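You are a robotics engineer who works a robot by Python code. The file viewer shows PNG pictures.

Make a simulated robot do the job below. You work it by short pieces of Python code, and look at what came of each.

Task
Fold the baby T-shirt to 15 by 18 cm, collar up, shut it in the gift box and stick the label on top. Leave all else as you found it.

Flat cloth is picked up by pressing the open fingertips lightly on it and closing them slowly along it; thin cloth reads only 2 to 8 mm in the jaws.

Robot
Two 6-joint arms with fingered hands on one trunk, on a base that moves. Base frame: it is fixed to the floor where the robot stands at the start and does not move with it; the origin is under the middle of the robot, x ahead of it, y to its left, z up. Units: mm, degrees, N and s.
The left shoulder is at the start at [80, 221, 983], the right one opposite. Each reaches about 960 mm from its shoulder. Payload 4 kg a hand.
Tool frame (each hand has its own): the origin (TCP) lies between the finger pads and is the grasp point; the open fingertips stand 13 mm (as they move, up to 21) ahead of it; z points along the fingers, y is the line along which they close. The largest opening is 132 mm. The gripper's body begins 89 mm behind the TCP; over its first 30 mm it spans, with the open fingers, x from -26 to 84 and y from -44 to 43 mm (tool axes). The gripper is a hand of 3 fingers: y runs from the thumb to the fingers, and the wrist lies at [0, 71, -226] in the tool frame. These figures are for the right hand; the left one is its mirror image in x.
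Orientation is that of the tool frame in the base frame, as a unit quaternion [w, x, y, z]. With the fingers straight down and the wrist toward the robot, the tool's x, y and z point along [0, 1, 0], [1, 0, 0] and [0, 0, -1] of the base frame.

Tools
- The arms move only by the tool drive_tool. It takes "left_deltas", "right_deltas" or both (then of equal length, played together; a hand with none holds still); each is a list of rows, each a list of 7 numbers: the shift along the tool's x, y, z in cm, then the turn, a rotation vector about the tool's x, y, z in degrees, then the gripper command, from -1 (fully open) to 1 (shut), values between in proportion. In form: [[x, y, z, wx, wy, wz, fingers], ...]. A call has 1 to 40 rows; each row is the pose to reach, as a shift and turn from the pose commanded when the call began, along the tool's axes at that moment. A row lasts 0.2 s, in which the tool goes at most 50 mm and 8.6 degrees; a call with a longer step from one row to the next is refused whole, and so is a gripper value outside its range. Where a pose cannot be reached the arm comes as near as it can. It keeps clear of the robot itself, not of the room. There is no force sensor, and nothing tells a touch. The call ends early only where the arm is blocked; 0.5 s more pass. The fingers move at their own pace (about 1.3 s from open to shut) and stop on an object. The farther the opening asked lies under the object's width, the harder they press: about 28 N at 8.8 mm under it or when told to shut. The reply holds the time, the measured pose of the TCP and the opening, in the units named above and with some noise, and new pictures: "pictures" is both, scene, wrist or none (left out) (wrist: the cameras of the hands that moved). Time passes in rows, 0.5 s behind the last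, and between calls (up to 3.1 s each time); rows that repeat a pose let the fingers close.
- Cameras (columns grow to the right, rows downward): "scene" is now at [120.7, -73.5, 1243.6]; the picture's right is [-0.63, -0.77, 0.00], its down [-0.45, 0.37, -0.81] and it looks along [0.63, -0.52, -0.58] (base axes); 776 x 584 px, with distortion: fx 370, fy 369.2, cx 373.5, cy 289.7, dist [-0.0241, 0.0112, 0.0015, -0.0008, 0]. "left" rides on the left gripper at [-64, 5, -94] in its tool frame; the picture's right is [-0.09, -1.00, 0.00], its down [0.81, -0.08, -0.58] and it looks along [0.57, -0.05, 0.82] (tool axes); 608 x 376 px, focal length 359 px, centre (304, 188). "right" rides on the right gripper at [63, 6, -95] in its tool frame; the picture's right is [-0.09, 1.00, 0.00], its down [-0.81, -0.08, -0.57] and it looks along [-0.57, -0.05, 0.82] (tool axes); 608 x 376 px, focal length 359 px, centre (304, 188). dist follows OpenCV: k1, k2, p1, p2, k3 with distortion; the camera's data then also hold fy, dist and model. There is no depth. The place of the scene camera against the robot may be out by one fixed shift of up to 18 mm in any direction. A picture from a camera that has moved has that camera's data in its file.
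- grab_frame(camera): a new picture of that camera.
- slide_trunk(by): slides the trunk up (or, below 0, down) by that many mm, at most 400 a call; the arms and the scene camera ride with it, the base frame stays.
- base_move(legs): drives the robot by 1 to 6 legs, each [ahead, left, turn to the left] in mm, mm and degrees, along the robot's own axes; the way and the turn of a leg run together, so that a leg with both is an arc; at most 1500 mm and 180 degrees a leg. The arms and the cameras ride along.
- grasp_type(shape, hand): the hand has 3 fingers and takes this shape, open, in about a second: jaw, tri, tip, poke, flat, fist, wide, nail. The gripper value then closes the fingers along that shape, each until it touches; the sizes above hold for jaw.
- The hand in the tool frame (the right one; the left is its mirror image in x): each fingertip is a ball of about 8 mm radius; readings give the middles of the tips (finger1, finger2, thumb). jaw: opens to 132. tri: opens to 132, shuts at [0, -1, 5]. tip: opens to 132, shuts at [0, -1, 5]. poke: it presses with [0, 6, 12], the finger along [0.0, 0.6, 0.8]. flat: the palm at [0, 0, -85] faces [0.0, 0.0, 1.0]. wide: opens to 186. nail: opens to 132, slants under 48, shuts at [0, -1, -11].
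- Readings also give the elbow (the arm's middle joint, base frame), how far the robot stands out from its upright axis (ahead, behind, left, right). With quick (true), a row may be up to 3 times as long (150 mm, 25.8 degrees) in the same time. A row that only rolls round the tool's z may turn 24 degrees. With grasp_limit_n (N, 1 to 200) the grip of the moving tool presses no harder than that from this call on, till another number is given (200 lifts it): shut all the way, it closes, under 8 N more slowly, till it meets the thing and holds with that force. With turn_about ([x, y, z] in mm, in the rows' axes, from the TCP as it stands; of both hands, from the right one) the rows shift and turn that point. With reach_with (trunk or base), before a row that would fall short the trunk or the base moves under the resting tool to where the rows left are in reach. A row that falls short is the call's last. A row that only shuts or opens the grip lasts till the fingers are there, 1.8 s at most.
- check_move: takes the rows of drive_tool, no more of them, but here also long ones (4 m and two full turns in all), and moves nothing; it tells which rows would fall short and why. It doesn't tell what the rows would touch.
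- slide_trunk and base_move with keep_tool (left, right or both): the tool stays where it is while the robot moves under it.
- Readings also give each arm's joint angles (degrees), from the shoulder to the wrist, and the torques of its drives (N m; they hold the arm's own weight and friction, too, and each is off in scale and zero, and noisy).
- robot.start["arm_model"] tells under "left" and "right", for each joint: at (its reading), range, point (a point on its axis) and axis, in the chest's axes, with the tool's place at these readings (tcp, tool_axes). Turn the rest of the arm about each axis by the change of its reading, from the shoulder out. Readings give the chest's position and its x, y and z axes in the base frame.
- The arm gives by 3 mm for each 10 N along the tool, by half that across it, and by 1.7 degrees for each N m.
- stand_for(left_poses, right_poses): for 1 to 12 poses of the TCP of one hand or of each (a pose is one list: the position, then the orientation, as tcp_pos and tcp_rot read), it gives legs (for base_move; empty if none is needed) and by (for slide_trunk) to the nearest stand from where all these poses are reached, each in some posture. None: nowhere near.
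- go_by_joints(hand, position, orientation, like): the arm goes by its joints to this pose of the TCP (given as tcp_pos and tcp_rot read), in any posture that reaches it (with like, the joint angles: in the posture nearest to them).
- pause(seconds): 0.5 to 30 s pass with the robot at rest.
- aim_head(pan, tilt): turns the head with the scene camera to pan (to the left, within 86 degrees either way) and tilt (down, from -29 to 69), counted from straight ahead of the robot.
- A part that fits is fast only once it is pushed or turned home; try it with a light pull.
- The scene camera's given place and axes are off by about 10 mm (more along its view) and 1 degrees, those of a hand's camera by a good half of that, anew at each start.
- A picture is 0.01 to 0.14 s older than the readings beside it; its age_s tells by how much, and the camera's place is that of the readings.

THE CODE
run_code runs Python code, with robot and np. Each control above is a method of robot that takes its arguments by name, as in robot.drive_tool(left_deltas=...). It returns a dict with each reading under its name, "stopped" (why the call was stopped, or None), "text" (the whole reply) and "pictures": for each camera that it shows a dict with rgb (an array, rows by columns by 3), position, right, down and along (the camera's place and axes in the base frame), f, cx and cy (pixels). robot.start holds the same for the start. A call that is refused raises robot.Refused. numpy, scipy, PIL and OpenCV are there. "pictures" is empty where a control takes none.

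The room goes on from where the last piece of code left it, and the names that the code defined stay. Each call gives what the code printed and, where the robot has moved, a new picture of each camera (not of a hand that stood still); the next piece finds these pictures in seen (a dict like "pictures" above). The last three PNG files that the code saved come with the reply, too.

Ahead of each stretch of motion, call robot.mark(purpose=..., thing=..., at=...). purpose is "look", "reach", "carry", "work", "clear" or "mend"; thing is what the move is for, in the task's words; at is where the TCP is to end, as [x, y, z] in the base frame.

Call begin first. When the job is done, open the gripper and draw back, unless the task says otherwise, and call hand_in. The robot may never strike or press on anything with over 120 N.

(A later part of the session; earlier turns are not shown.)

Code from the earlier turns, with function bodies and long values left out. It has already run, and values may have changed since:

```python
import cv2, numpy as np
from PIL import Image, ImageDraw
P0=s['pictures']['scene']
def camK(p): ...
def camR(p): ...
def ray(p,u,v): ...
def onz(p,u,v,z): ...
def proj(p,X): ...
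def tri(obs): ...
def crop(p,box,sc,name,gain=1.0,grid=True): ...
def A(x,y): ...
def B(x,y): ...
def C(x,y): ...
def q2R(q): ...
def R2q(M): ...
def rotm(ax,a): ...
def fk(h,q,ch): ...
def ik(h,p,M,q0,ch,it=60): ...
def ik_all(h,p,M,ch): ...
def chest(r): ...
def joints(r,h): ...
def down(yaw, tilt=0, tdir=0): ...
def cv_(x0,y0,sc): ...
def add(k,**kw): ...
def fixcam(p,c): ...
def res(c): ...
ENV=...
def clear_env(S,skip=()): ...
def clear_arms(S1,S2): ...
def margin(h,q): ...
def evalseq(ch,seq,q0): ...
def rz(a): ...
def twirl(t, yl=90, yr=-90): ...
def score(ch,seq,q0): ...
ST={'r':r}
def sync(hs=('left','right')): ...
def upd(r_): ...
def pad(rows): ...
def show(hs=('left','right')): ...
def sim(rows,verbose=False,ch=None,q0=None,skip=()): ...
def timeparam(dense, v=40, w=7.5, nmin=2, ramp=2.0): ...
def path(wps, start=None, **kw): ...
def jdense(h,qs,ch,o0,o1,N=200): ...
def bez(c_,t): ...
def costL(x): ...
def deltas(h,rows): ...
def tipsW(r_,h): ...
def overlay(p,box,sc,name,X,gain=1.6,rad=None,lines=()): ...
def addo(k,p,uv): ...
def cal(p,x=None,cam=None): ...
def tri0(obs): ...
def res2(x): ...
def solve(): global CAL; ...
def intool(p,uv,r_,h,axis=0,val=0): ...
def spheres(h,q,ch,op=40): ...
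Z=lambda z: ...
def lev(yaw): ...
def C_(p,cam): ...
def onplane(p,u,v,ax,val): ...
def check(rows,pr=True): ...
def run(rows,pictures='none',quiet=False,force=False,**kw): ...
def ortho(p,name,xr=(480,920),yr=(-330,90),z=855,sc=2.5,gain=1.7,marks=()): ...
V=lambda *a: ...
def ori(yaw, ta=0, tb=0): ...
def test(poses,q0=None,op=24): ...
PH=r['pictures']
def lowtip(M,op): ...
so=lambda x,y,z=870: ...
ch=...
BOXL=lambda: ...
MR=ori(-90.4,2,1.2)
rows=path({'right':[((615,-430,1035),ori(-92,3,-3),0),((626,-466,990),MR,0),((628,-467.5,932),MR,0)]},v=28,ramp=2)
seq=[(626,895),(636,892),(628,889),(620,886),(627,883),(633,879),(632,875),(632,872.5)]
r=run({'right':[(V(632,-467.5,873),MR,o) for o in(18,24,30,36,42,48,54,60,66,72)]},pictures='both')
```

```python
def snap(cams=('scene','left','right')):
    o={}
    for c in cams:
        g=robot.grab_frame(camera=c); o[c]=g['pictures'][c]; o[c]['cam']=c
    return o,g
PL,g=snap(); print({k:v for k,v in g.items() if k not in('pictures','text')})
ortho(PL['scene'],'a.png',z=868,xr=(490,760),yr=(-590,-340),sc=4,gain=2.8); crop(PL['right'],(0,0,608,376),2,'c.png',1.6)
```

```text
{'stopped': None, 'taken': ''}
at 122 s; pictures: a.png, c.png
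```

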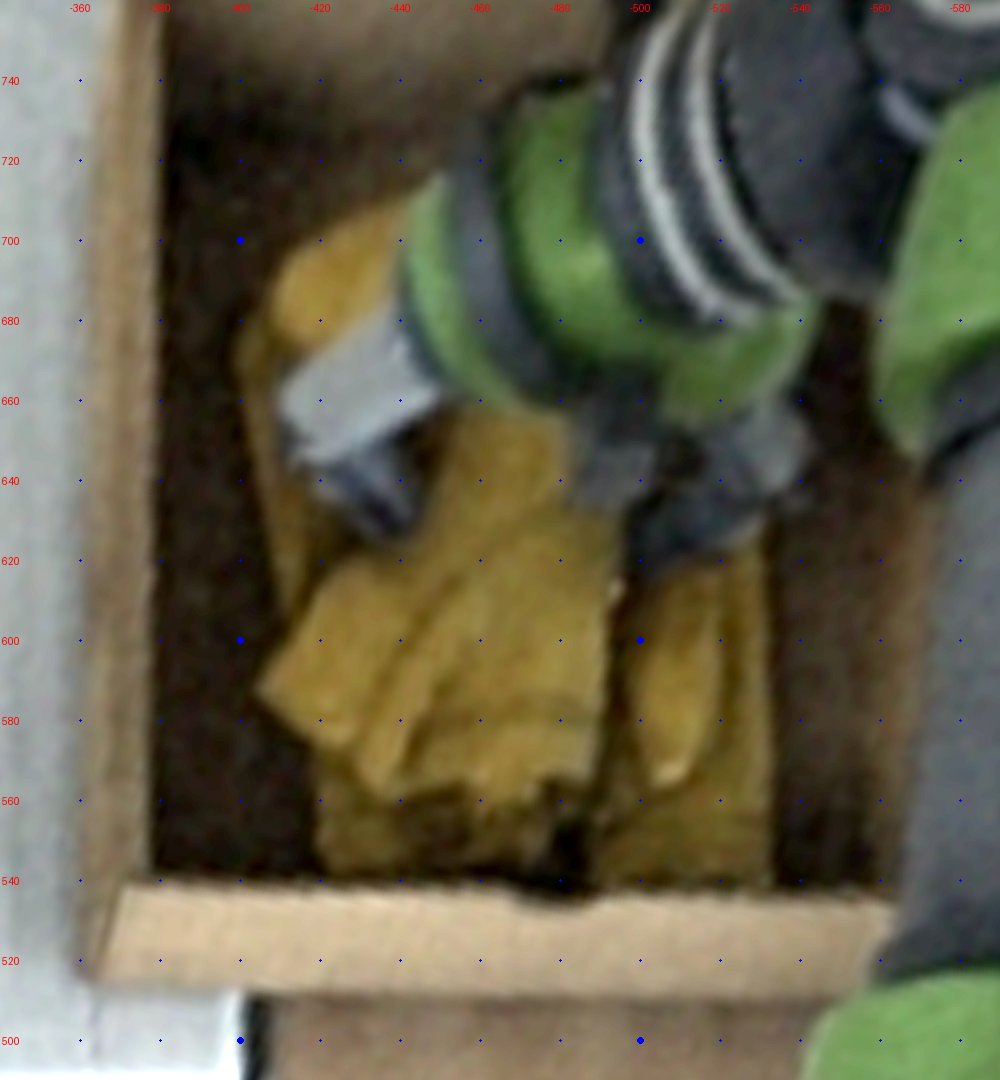

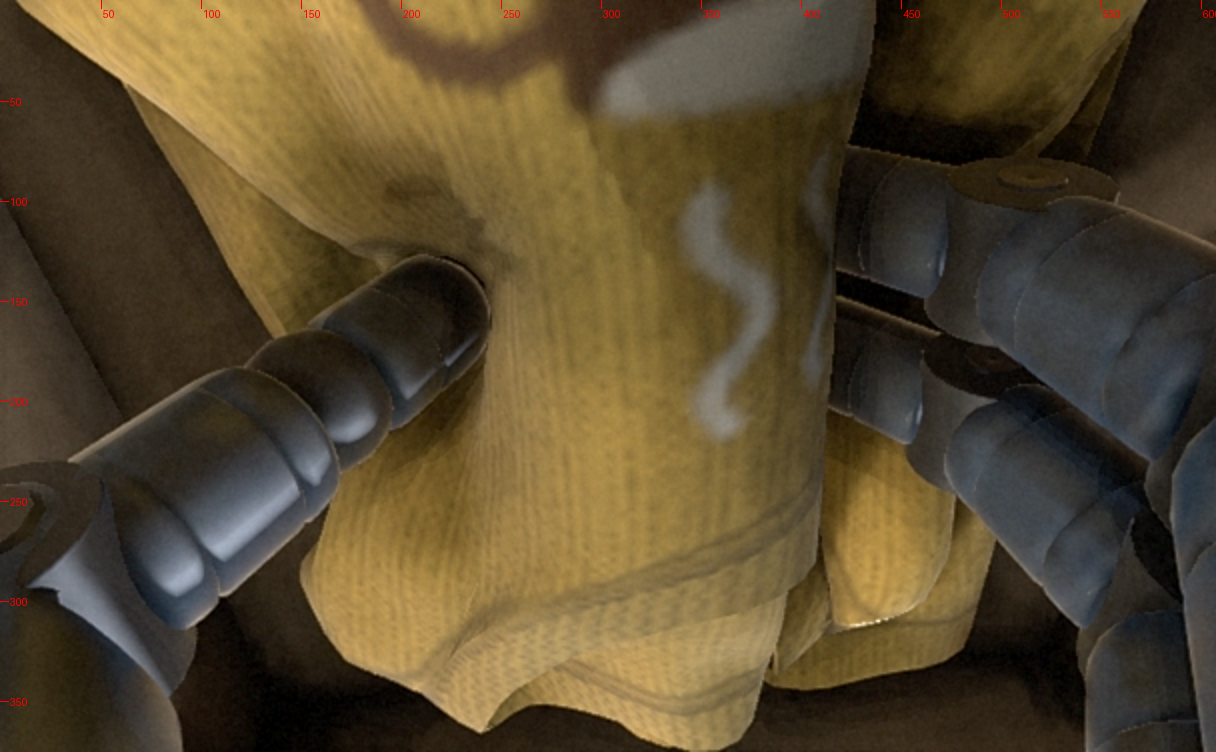

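```python
r=run({'right':[(V(632,-467.5,872),MR,o) for o in(60,68,76,76)]},pictures='both',grasp_limit_n=200); print(r['right_fingertips'])
PL,g=snap(('scene','right'))
ortho(PL['scene'],'a.png',z=868,xr=(490,760),yr=(-590,-340),sc=4,gain=2.8); crop(PL['right'],(0,0,608,376),2,'c.png',1.6)
```

```text
right [ 632.1 -467.1  873.6] off [0.1 0.4 1.6] ang 0.3 w 49.1 q [  5.4   8.2  82.6  38.5 -92.7  84.7] tq [-0.99, 11.38, 6.49, 0.3, 0.09, 0.0]
t 124.7 chest [116.9, -263.9, 1500.9] stopped None
[[11.9, 33.3, 3.3], [-12.1, 34.1, 4.4], [-0.2, -28.9, 1.9]]
at 125 s; pictures: scene, a.png, c.png
```

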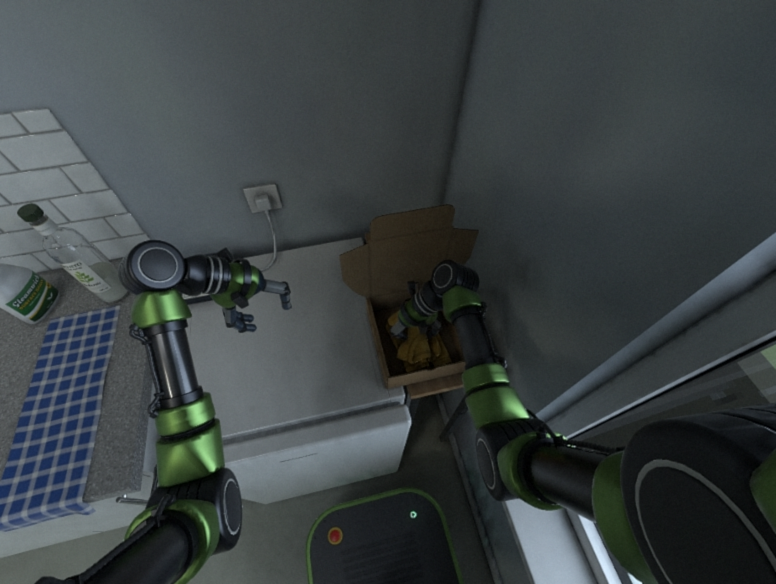

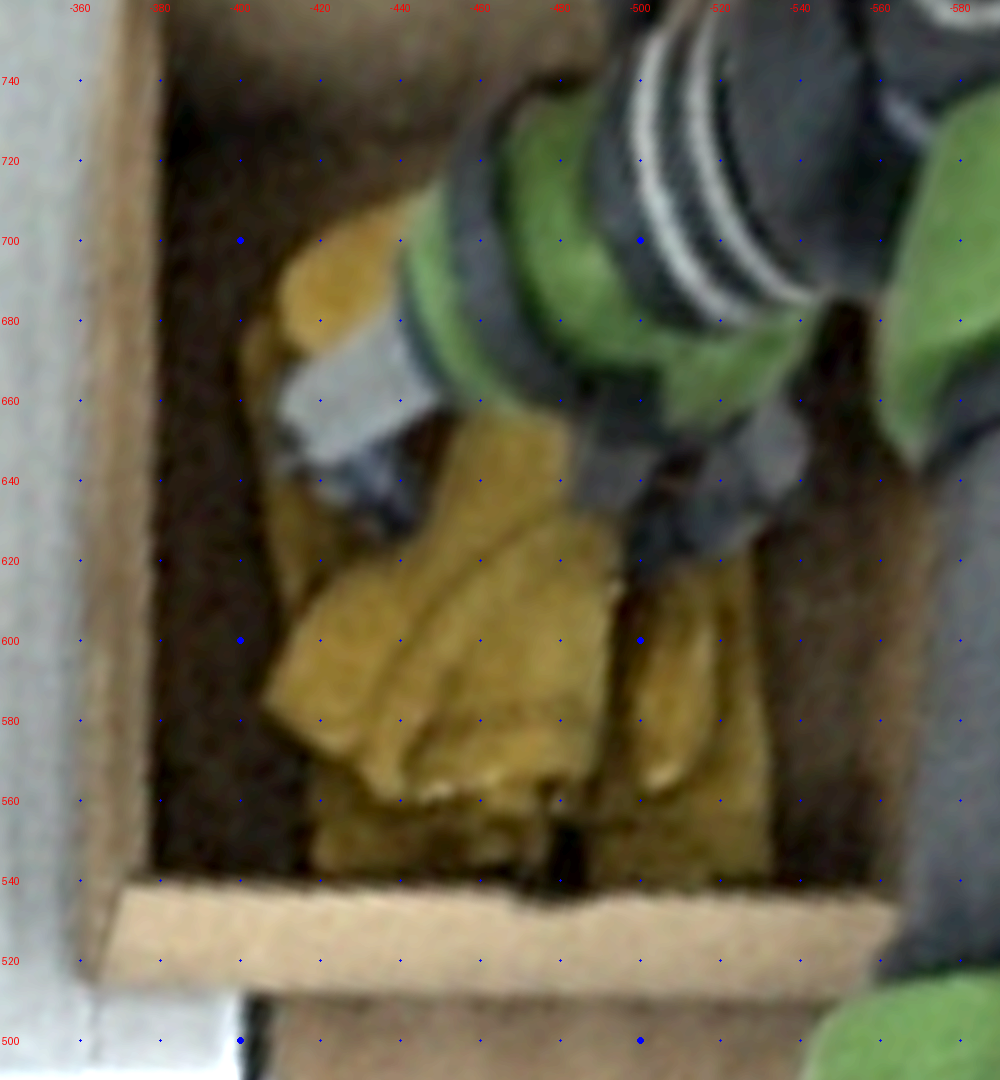

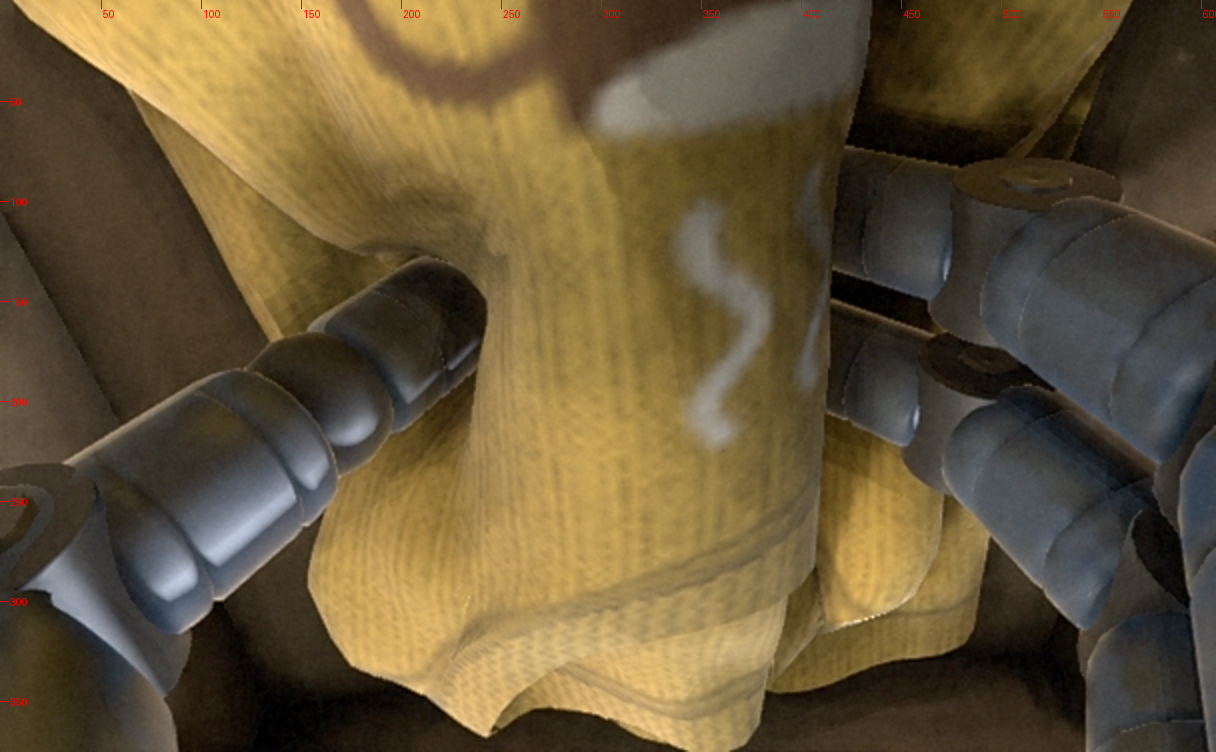

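```python
rows={'right':[(V(632,-467.5,z),MR,o) for z,o in[(872,86),(872,92),(872,96),(874,96),(884,96),(905,96),(935,96)]]}
rows['right']+=path({'right':[((615,-500,985),ori(-95,4,-3),70)]},start={'right':rows['right'][-1]},v=35,ramp=1)['right']
sim(rows)
r=run(rows,pictures='both'); PL=r['pictures']; print(r['right_fingertips'])
ortho(PL['scene'],'a.png',z=868,xr=(490,760),yr=(-590,-340),sc=4,gain=2.8); ortho(PL['right'],'b.png',z=868,xr=(490,760),yr=(-590,-340),sc=4,gain=1.8)
```

```text
n 10 {'err': (np.float64(0.0), 9, 'right'), 'arms': ((219, 'finger-hand'), 6), 'right': ((10, 'finger-boxL'), 2), 'right_m': (8.6, 9)} {'right': [13.0, 6.0, 103.0, 45.0, -106.0, 94.0]}
right [ 614.8 -499.   985.6] off [-0.2  1.   0.6] ang 0.1 w 68.9 q [  12.6    5.5  103.7   45.3 -106.5   94.6] tq [-0.55, 11.6, 7.62, 0.24, 0.08, 0.03]
t 128.2 chest [117.3, -263.8, 1500.9] stopped None
[[12.5, 43.2, 4.6], [-11.0, 42.7, 6.2], [-0.7, -44.5, 4.5]]
at 128 s; pictures: scene, right, a.png, b.png
```

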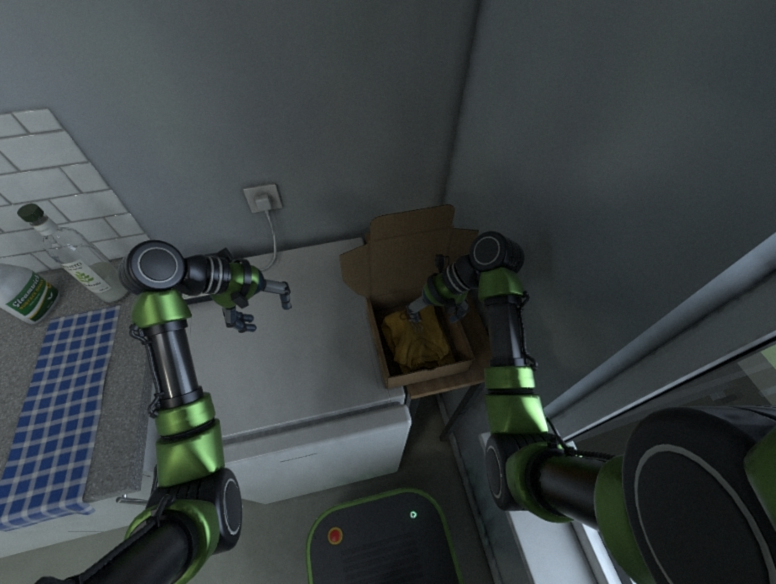

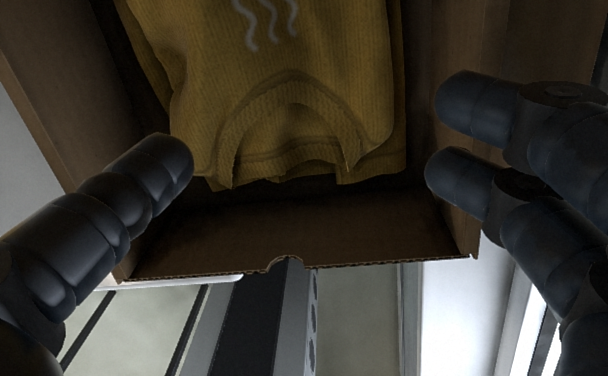

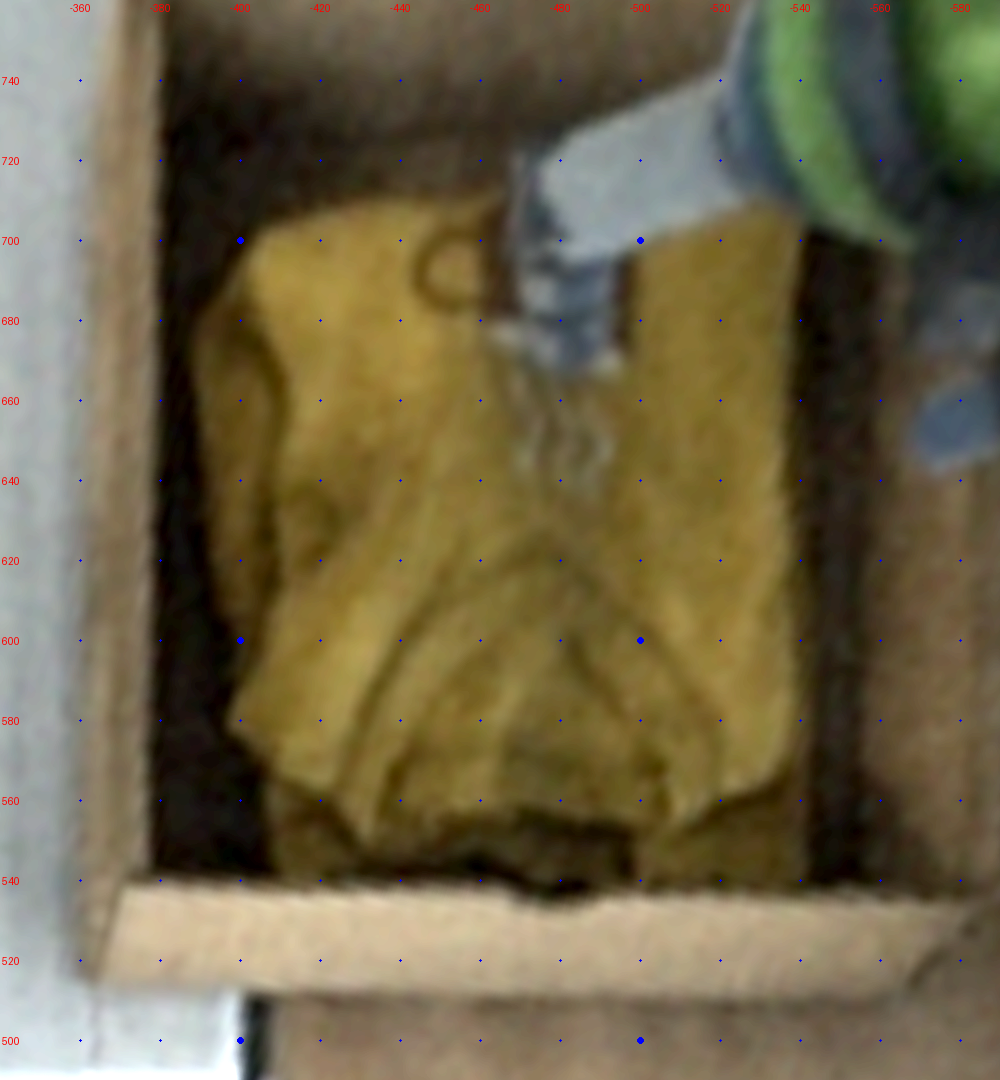

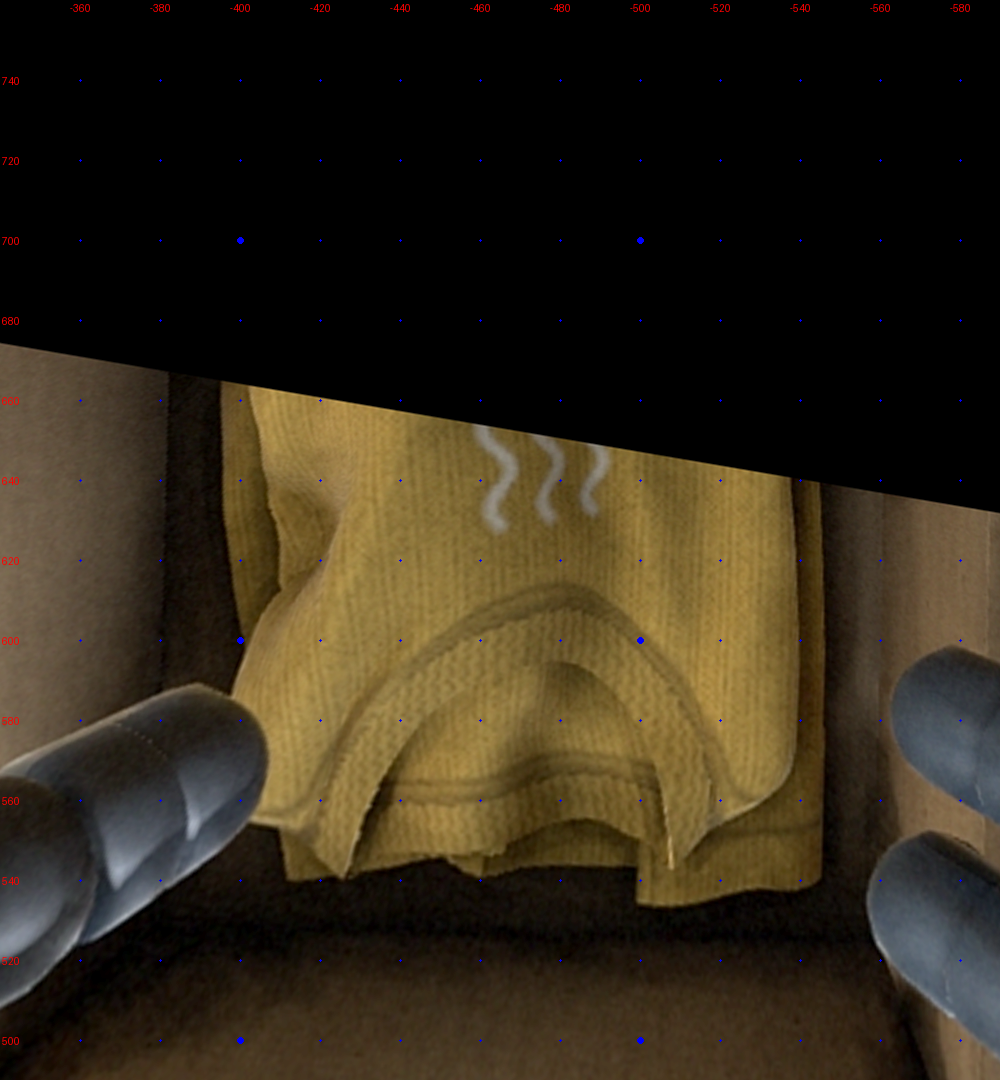

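```python
def planeview(p,name,O,U_,V_,ur,vr,sc=3,gain=2.5):
    q=cal(p); us=np.arange(ur[0],ur[1],1/sc); vs=np.arange(vr[1],vr[0],-1/sc); Ug,Vg=np.meshgrid(us,vs)
    Pw=np.array(O,float)+Ug.reshape(-1,1)*np.array(U_,float)+Vg.reshape(-1,1)*np.array(V_,float)
    c=(Pw-q['position'])@camR(q); K,d=camK(q); zc=np.maximum(c[:,2],1e-3); x,y=c[:,0]/zc,c[:,1]/zc; r2=x*x+y*y
    k=1+d[0]*r2+d[1]*r2*r2; xd=x*k+2*d[2]*x*y+d[3]*(r2+2*x*x); yd=y*k+d[2]*(r2+2*y*y)+2*d[3]*x*y
    u=(K[0,0]*xd+K[0,2]).reshape(Ug.shape).astype(np.float32); v=(K[1,1]*yd+K[1,2]).reshape(Ug.shape).astype(np.float32)
    img=cv2.remap(p['rgb'],np.clip(u,-9,3000),np.clip(v,-9,3000),cv2.INTER_CUBIC)
    im=Image.fromarray(np.clip(255*(img/255.*gain)**.85,0,255).astype(np.uint8)); dr=ImageDraw.Draw(im)
    for a in range(int(np.ceil(ur[0]/20))*20,ur[1],20):
        dr.text(((a-ur[0])*sc-8,2),str(a),fill='red')
        for b in range(int(np.ceil(vr[0]/20))*20,vr[1],20):
            X,Y=(a-ur[0])*sc,(vr[1]-b)*sc; dr.ellipse([X-1,Y-1,X+1,Y+1],fill='blue'); dr.text((2,Y-5),str(b),fill='red')
    im.save(name)
planeview(P0,'a.png',(733,0,0),(0,-1,0),(0,0,1),(290,650),(880,1240))
planeview(PH['scene'],'b.png',(733,0,0),(0,-1,0),(0,0,1),(290,650),(880,1240))
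crop(PL['right'],(100,200,520,310),3,'c.png',2.5)
```

```text
at 128 s; pictures: a.png, b.png, c.png
```

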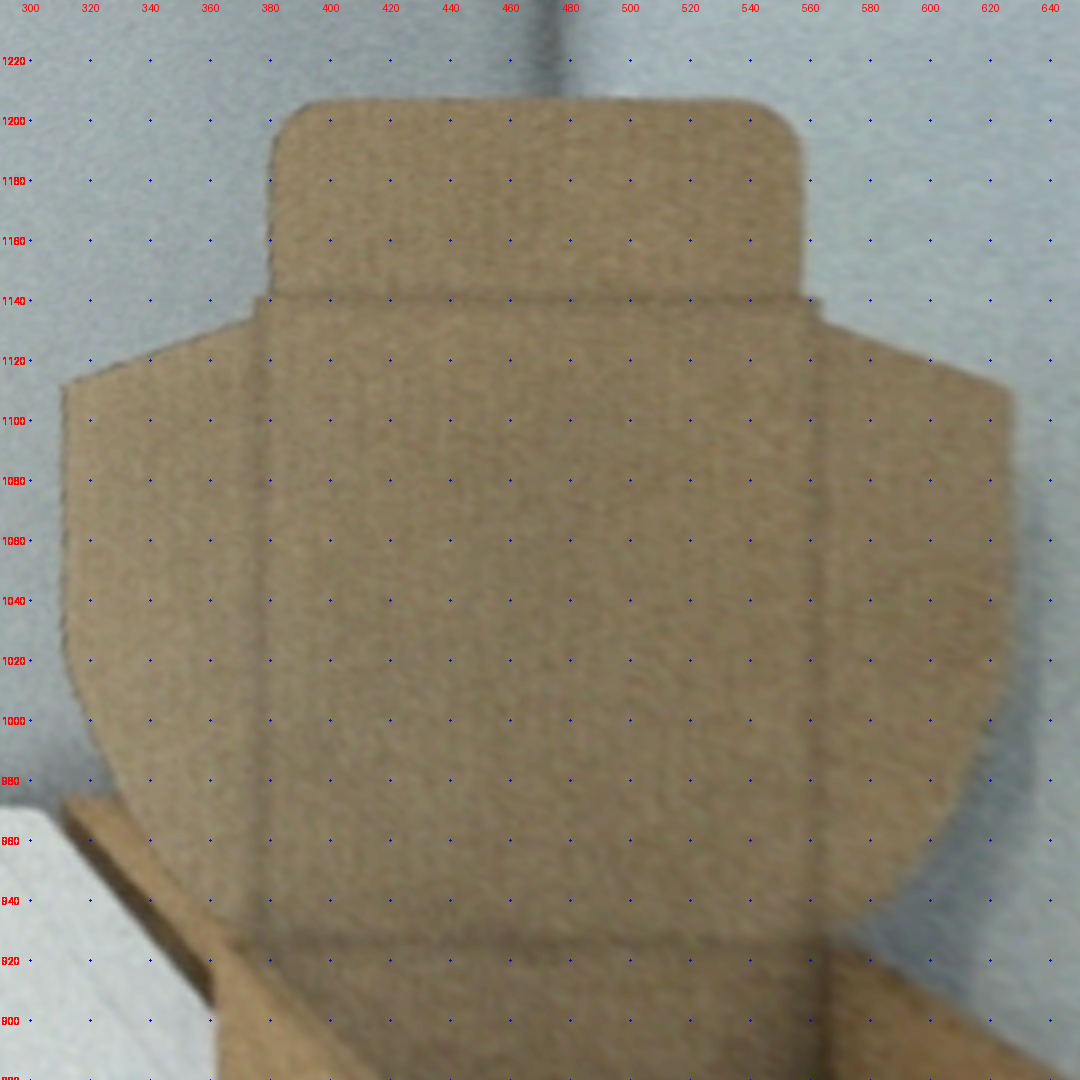

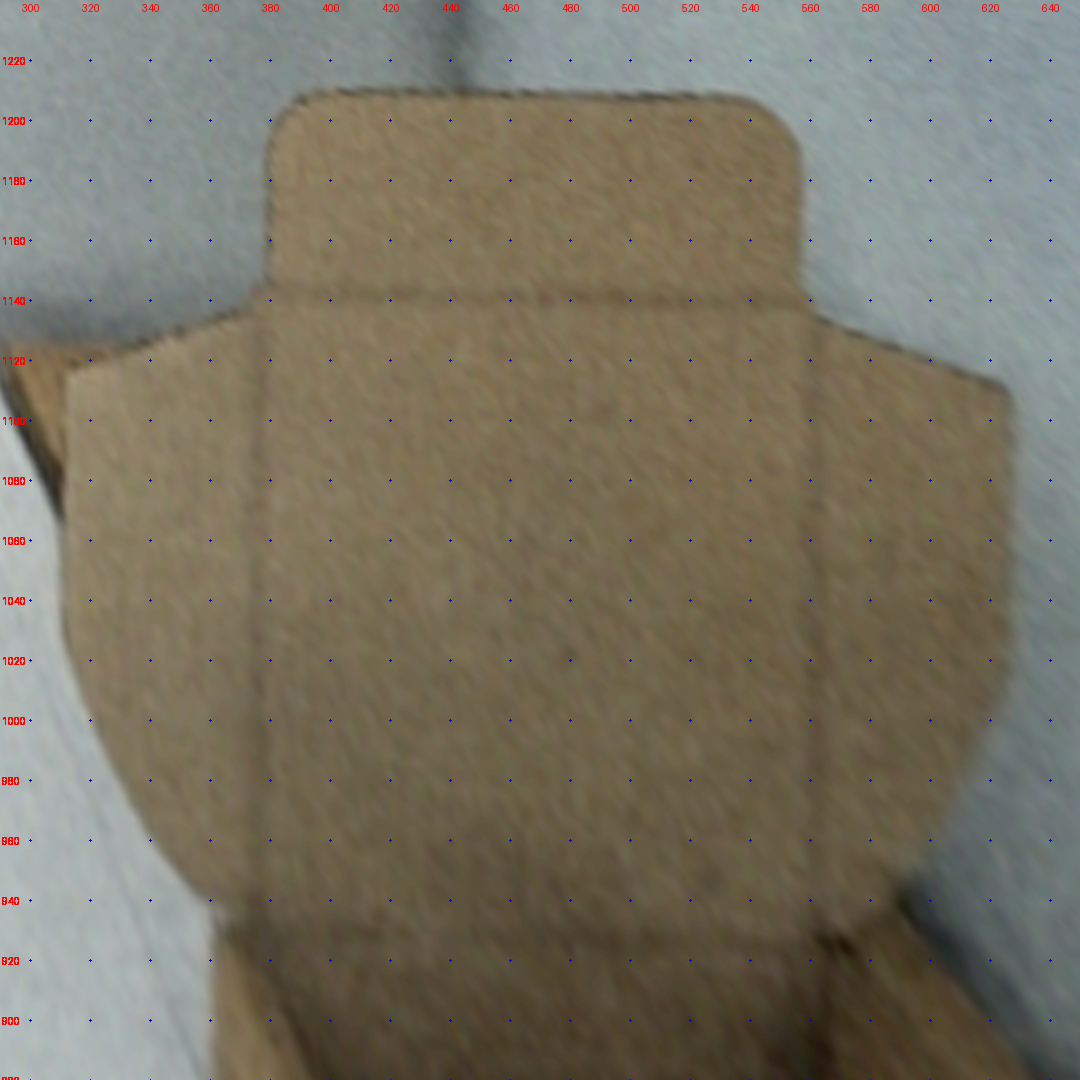

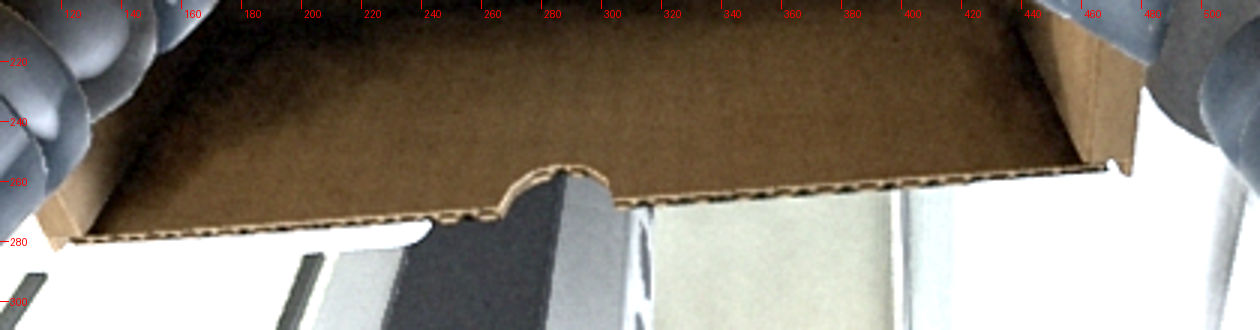

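```python
from matplotlib.path import Path as MPath
BX=dict(o=V(732.5,-469,926),yaw=-0.6)   # middle of the lid hinge
def boxframe(): return BX['o'],rz(BX['yaw'])
def panels(phi,thL,thR,thT):
    o,B=boxframe(); f=np.radians(phi); es=B@V(-np.cos(f),0,np.sin(f)); en=B@V(-np.sin(f),0,-np.cos(f)); ey=B@V(0,1,0)  # along lid, inward normal, left
    wing=[(3,0),(14,17),(34,35),(54,47),(74,57),(96,65),(186,65),(208,0)]
    c=lambda a:np.cos(np.radians(a)); s_=lambda a:np.sin(np.radians(a))
    return {'lid':(o,es,ey,[(0,-93),(215,-93),(215,93),(0,93)]),'wL':(o+93*ey,es,c(thL)*ey+s_(thL)*en,wing),'wR':(o-93*ey,es,-c(thR)*ey+s_(thR)*en,wing),
     'flap':(o+215*es,c(thT)*es+s_(thT)*en,ey,[(0,-88.5),(52,-88.5),(67,-73),(67,73),(52,88.5),(0,88.5)])}
def pdist(P_,pan):
    O,a,b,poly=pan; d=P_-O; uv=np.c_[d@a,d@b]; w=d@np.cross(a,b); poly=np.array(poly,float); e=np.full(len(uv),1e9)
    for i in range(len(poly)):
        p,q=poly[i],poly[(i+1)%len(poly)]; t=np.clip((uv-p)@(q-p)/((q-p)@(q-p)),0,1); e=np.minimum(e,np.linalg.norm(uv-p-t[:,None]*(q-p),axis=1))
    e[MPath(poly).contains_points(uv)]=0
    return np.hypot(e,w)-1
def handsph(h,p,M,op):
    sg=1 if h=='right' else -1; w=op/2+8.3; S=[];N=[]
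    for nm,sx,sy in(('f1',12*sg,1),('f2',-12*sg,1),('th',0,-1)):
        J=np.array([(w,5,8),(w*.72+23,-14,9.5),(w*.48+43,-44,11),(36,-84,11)])
        for i in range(3):
            for t in(0,.33,.66):
                j=J[i]*(1-t)+J[i+1]*t; S.append((*(p+M@V(sx,sy*j[0],j[1])),j[2])); N.append(nm+str(i) if (i or t) else nm+'tip')
    for q_,rr,nm in[((0,26,-172),44,'neck'),((0,0,-128),43,'body'),((sg*65,6,-108),22,'cam'),((sg*40,6,-112),20,'cam'),((-sg*42,0,-120),14,'brk'),((0,71,-226),54,'wrist')]: S.append((*(p+M@V(*q_)),rr)); N.append(nm)
    return np.array(S),N
def hclear(h,p,M,op,pans):
    S,N=handsph(h,p,M,op); out={}
    for k,pan in pans.items(): d=pdist(S[:,:3],pan)-S[:,3]; out[k]=(round(float(d.min()),1),N[d.argmin()])
    d=S[:,1]-S[:,3]+662; out['wall']=(round(float(d.min())),N[d.argmin()]); return out
for k in('lid','wings'): ENV.pop(k,None)
ENV['back']=(V(730,-570,850),V(735,-365,926))
def fwd(head,tilt,roll=0): return down(head,tilt,head)@rotm([0,0,1],np.radians(roll))
ch=chest(ST['r'])
for y in(-480,-505,-530):
  for t in(-12,0,12):
    M=ori(179.4,t); q,e=ik('right',V(733,y,1155),M,[0,30,80,10,-80,160],ch); print(y,t,q.round(),round(e),hclear('right',V(733,y,1155),M,0,panels(90,0,0,0))['wall'])
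for hd,tl in[(-20,55),(-20,65),(-30,65),(-35,72)]:
    M=fwd(hd,tl); op=90
    for y in(-335,-605):
        p=V(755,y,1100)-M@V(0,op/2+8,5); q,e=ik('left',p,M,[-20,20,100,10,-80,20],ch)
        qr,_=ik('right',V(733,-530,1155),ori(179.4),[0,30,80,10,-80,160],ch)
        print(hd,tl,p,q.round(),round(e),hclear('left',p,M,op,panels(90,0,0,0)),clear_arms(spheres('left',q,ch,op),spheres('right',qr,ch,0)))
```

```text
Traceback (most recent call last):
  File "code68", line 1, in <module>
    from matplotlib.path import Path as MPath
ModuleNotFoundError: No module named 'matplotlib'
at 128 s; pictures: none, as the robot has not moved
```

```python
BX=dict(o=V(732.5,-469,926),yaw=-0.6)   # middle of the lid hinge
def boxframe(): return BX['o'],rz(BX['yaw'])
def panels(phi,thL,thR,thT):
    o,B=boxframe(); f=np.radians(phi); es=B@V(-np.cos(f),0,np.sin(f)); en=B@V(-np.sin(f),0,-np.cos(f)); ey=B@V(0,1,0)
    wing=[(3,0),(14,17),(34,35),(54,47),(74,57),(96,65),(186,65),(208,0)]
    c=lambda a:np.cos(np.radians(a)); s_=lambda a:np.sin(np.radians(a))
    return {'lid':(o,es,ey,[(0,-93),(215,-93),(215,93),(0,93)]),'wL':(o+93*ey,es,c(thL)*ey+s_(thL)*en,wing),'wR':(o-93*ey,es,-c(thR)*ey+s_(thR)*en,wing),
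     'flap':(o+215*es,c(thT)*es+s_(thT)*en,ey,[(0,-88.5),(52,-88.5),(67,-73),(67,73),(52,88.5),(0,88.5)])}
def pdist(P_,pan):
    O,a,b,poly=pan; d=P_-O; uv=np.c_[d@a,d@b]; w=d@np.cross(a,b); poly=np.array(poly,float); e=np.full(len(uv),1e9); cr=[]
    for i in range(len(poly)):
        p,q=poly[i],poly[(i+1)%len(poly)]; t=np.clip((uv-p)@(q-p)/((q-p)@(q-p)),0,1); e=np.minimum(e,np.linalg.norm(uv-p-t[:,None]*(q-p),axis=1))
        cr.append((q-p)[0]*(uv-p)[:,1]-(q-p)[1]*(uv-p)[:,0])
    cr=np.array(cr); e[(cr>=0).all(0)|(cr<=0).all(0)]=0
    return np.hypot(e,w)-1
def handsph(h,p,M,op):
    sg=1 if h=='right' else -1; w=op/2+8.3; S=[];N=[]
    for nm,sx,sy in(('f1',12*sg,1),('f2',-12*sg,1),('th',0,-1)):
        J=np.array([(w,5,8),(w*.72+23,-14,9.5),(w*.48+43,-44,11),(36,-84,11)])
        for i in range(3):
            for t in(0,.33,.66):
                j=J[i]*(1-t)+J[i+1]*t; S.append((*(p+M@V(sx,sy*j[0],j[1])),j[2])); N.append(nm+'_'+str(i) if (i or t) else nm+'tip')
    for q_,rr,nm in[((0,26,-172),44,'neck'),((0,0,-128),43,'body'),((sg*65,6,-108),22,'cam'),((sg*40,6,-112),20,'cam'),((-sg*42,0,-120),14,'brk'),((0,71,-226),54,'wrist')]: S.append((*(p+M@V(*q_)),rr)); N.append(nm)
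    return np.array(S),N
def hclear(h,p,M,op,pans):
    S,N=handsph(h,p,M,op); out={}
    for k,pan in pans.items(): d=pdist(S[:,:3],pan)-S[:,3]; out[k]=(round(float(d.min()),1),N[d.argmin()])
    d=S[:,1]-S[:,3]+662; out['wall']=(round(float(d.min())),N[d.argmin()]); return out
for k in('lid','wings'): ENV.pop(k,None)
ENV['back']=(V(730,-570,850),V(735,-365,926))
def fwd(head,tilt,roll=0): return down(head,tilt,head)@rotm([0,0,1],np.radians(roll))
ch=chest(ST['r'])
for y in(-480,-505,-530):
  for t in(-12,0,12):
    M=ori(179.4,t); q,e=ik('right',V(733,y,1155),M,[0,30,80,10,-80,160],ch); print(y,t,q.round(),round(e),hclear('right',V(733,y,1155),M,0,panels(90,0,0,0))['wall'])
for hd,tl in[(-20,55),(-20,65),(-30,65),(-35,72)]:
    M=fwd(hd,tl); op=90
    for y in(-335,-605):
        p=V(755,y,1100)-M@V(0,op/2+8,5); q,e=ik('left',p,M,[-20,20,100,10,-80,20],ch)
        qr,_=ik('right',V(733,-530,1155),ori(179.4),[0,30,80,10,-80,160],ch)
        print(hd,tl,p,q.round(),round(e),hclear('left',p,M,op,panels(90,0,0,0)),clear_arms(spheres('left',q,ch,op),spheres('right',qr,ch,0)))
```

```text
-480 -12 [  4.  25. 107.  12. -92. 172.] 49 (74, 'cam')
-480 0 [ -1.  25. 108.  -1. -93. 172.] 34 (95, 'cam')
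-480 12 [ -7.  25. 107. -14. -92. 172.] 20 (119, 'cam')
-505 -12 [  7.  25. 106.  14. -92. 172.] 40 (49, 'cam')
-505 0 [  2.  25. 108.   1. -93. 172.] 26 (70, 'cam')
-505 12 [ -4.  25. 107. -12. -92. 172.] 11 (94, 'cam')
-530 -12 [ 10.  26. 106.  16. -92. 172.] 32 (24, 'cam')
-530 0 [  5.  25. 107.   3. -93. 172.] 17 (45, 'cam')
-530 12 [ -1.  24. 107. -10. -91. 172.] 3 (69, 'cam')
-20 55 [ 722.6 -323.2 1059.5] [-30.  13. 100.  -3. -99.  10.] 0 {'lid': (23.7, 'f1_1'), 'wL': (-7.6, 'f1_1'), 'wR': (207.5, 'f1tip'), 'flap': (32.1, 'f1_1'), 'wall': (285, 'cam')} (151, 'fore-fore')
-20 55 [ 722.6 -593.2 1059.5] [-51.  44.  50.  -8. -81.  32.] 0 {'lid': (9.1, 'f2_2'), 'wL': (154.3, 'brk'), 'wR': (-3.2, 'f2_1'), 'flap': (13.6, 'f2_2'), 'wall': (15, 'cam')} (-41, 'fore-fore')
-20 65 [ 729.7 -325.8 1054.1] [-31.   9. 101.  -5. -85.  11.] 0 {'lid': (24.0, 'f1_0'), 'wL': (-7.7, 'f1_1'), 'wR': (207.6, 'f1tip'), 'flap': (34.9, 'f1_1'), 'wall': (286, 'cam')} (160, 'fore-fore')
-20 65 [ 729.7 -595.8 1054.1] [-53.  40.  52. -14. -71.  35.] 0 {'lid': (8.4, 'f2_2'), 'wL': (154.9, 'brk'), 'wR': (-10.0, 'f2_1'), 'flap': (13.4, 'f2_2'), 'wall': (16, 'cam')} (-30, 'fore-fore')
-30 65 [ 731.7 -321.5 1054.1] [-26.   8. 101.   1. -84.  -3.] 0 {'lid': (25.3, 'f1tip'), 'wL': (-7.2, 'f1_1'), 'wR': (208.3, 'f1tip'), 'flap': (38.7, 'f1_1'), 'wall': (309, 'f1tip')} (172, 'finger-finger')
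-30 65 [ 731.7 -591.5 1054.1] [-50.  37.  58.  -9. -71.  21.] 0 {'lid': (2.1, 'f2_2'), 'wL': (130.6, 'brk'), 'wR': (-8.6, 'f1_1'), 'flap': (7.5, 'f2_2'), 'wall': (39, 'f1tip')} (-11, 'fore-fore')
-35 72 [ 737.7 -322.9 1051.1] [-23.   6. 100.   6. -74. -11.] 0 {'lid': (25.4, 'f1tip'), 'wL': (-9.0, 'f1_1'), 'wR': (208.8, 'f1tip'), 'flap': (41.7, 'f1_1'), 'wall': (309, 'f1tip')} (173, 'finger-finger')
-35 72 [ 737.7 -592.9 1051.1] [-48.  33.  60.  -8. -62.  16.] 0 {'lid': (-2.0, 'f2_2'), 'wL': (118.9, 'brk'), 'wR': (-8.2, 'f2_2'), 'flap': (6.0, 'f2_2'), 'wall': (39, 'f1tip')} (10, 'finger-finger')
at 128 s; pictures: none, as the robot has not moved
```

```python
from scipy.optimize import brentq
YF=-474.
def flap_pose(th,op=68,tmax=108,r=52):
    d=op+16.6; c,s_=np.cos(np.radians(th)),np.sin(np.radians(th)); pans=panels(90,0,0,th)
    def mk(off):
        f=V(732.5-r*s_+off*c,YF,1141+r*c+off*s_); tilt=min(tmax,90-np.degrees(np.arcsin((f[0]-722.5)/d))); M=fwd(-0.6,tilt)
        return f-M@V(0,d/2,5),M,tilt
    def g(off):
        p,M,_=mk(off); S,N=handsph('right',p,M,op); k=[n[0]=='f' for n in N]; S=S[k]; return (pdist(S[:,:3],pans['flap'])-S[:,3]).min()
    off=30.
    while g(off)>0: off-=0.5
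    return mk(off)+(off,)
FP=[]
for th in(0,10,20,30,45,60,75,90,105,115):
    p,M,t,off=flap_pose(th); FP.append((p,M,68)); q,e=ik('right',p,M,[0,10,100,0,-60,0],ch); print(th,p,round(t),off,q.round(),round(e),hclear('right',p,M,68,panels(90,0,0,th)))
```

```text
0 [ 735.2 -473.8 1156.4] 66 24.5 [  -3.    5.  123.   -1. -102.    2.] 0 {'lid': (0.9, 'thtip'), 'wL': (89.2, 'thtip'), 'wR': (79.8, 'thtip'), 'flap': (-0.3, 'f2_1'), 'wall': (133, 'brk')}
10 [ 729.3 -473.8 1156.8] 74 22.5 [ -3.  -0. 125.  -2. -90.   2.] 0 {'lid': (0.9, 'thtip'), 'wL': (89.4, 'thtip'), 'wR': (79.7, 'thtip'), 'flap': (-0.1, 'f1_1'), 'wall': (133, 'brk')}
20 [ 723.5 -473.9 1155.9] 82 21.0 [ -3.  -6. 125.  -2. -77.   3.] 0 {'lid': (0.9, 'thtip'), 'wL': (89.5, 'thtip'), 'wR': (79.6, 'thtip'), 'flap': (-0.2, 'f1_1'), 'wall': (133, 'brk')}
30 [ 718.2 -473.9 1153.8] 89 20.0 [ -3. -10. 124.  -3. -65.   3.] 0 {'lid': (0.9, 'thtip'), 'wL': (89.6, 'thtip'), 'wR': (79.5, 'thtip'), 'flap': (-0.1, 'f2_1'), 'wall': (133, 'brk')}
45 [ 710.5 -474.  1148. ] 100 18.0 [ -3. -14. 119.  -4. -46.   5.] 0 {'lid': (0.9, 'thtip'), 'wL': (89.8, 'thtip'), 'wR': (79.3, 'thtip'), 'flap': (-0.1, 'f2_1'), 'wall': (133, 'brk')}
60 [ 703.3 -474.1 1138.2] 108 15.0 [ -4. -16. 114.  -6. -29.   7.] 0 {'lid': (2.3, 'thtip'), 'wL': (90.0, 'thtip'), 'wR': (79.3, 'thtip'), 'flap': (-0.2, 'f1_1'), 'wall': (133, 'brk')}
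75 [ 693.3 -474.1 1122.8] 108 10.5 [ -4. -18. 112.  -7. -27.   8.] 0 {'lid': (12.3, 'thtip'), 'wL': (91.8, 'thtip'), 'wR': (81.1, 'thtip'), 'flap': (-0.1, 'f2_0'), 'wall': (133, 'brk')}
90 [ 688.8 -474.1 1108.2] 108 9.0 [ -4. -19. 110.  -8. -24.   9.] 0 {'lid': (16.8, 'thtip'), 'wL': (92.9, 'thtip'), 'wR': (82.2, 'thtip'), 'flap': (0.0, 'f1tip'), 'wall': (133, 'brk')}
105 [ 688.3 -474.1 1094.5] 108 9.0 [ -4. -18. 108.  -9. -22.  10.] 0 {'lid': (17.4, 'thtip'), 'wL': (92.3, 'f1tip'), 'wR': (82.3, 'thtip'), 'flap': (-0.0, 'f1tip'), 'wall': (133, 'brk')}
115 [ 689.9 -474.1 1085.4] 108 9.0 [ -4. -18. 106. -10. -20.  10.] 0 {'lid': (15.7, 'thtip'), 'wL': (91.4, 'f1tip'), 'wR': (81.9, 'thtip'), 'flap': (-0.0, 'f1tip'), 'wall': (133, 'brk')}
at 128 s; pictures: none, as the robot has not moved
```

```python
import inspect
P,g=snap()
crop(P['scene'],(0,0,776,584),1.6,'s.png',1.3)
crop(P['left'],(0,0,608,376),1.8,'l.png',1.3)
crop(P['right'],(0,0,608,376),1.8,'r.png',1.3)
show()
```

```text
left [ 642.1 -152.3 1097.4] off [ 0.3  1.7 -0.3] ang 0.2 w 59.7 q [   1.5   12.8  111.5   53.4 -104.5  122.5] tq [0.25, 12.5, 6.96, 0.5, 0.43, 0.01]
right [ 614.8 -499.   985.6] off [-0.2  1.   0.6] ang 0.1 w 68.9 q [  12.6    5.5  103.7   45.3 -106.5   94.6] tq [-0.55, 11.6, 7.62, 0.24, 0.08, 0.03]
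t 128.2 chest [117.3, -263.8, 1500.9] stopped None
at 128 s; pictures: s.png, l.png, r.png
```

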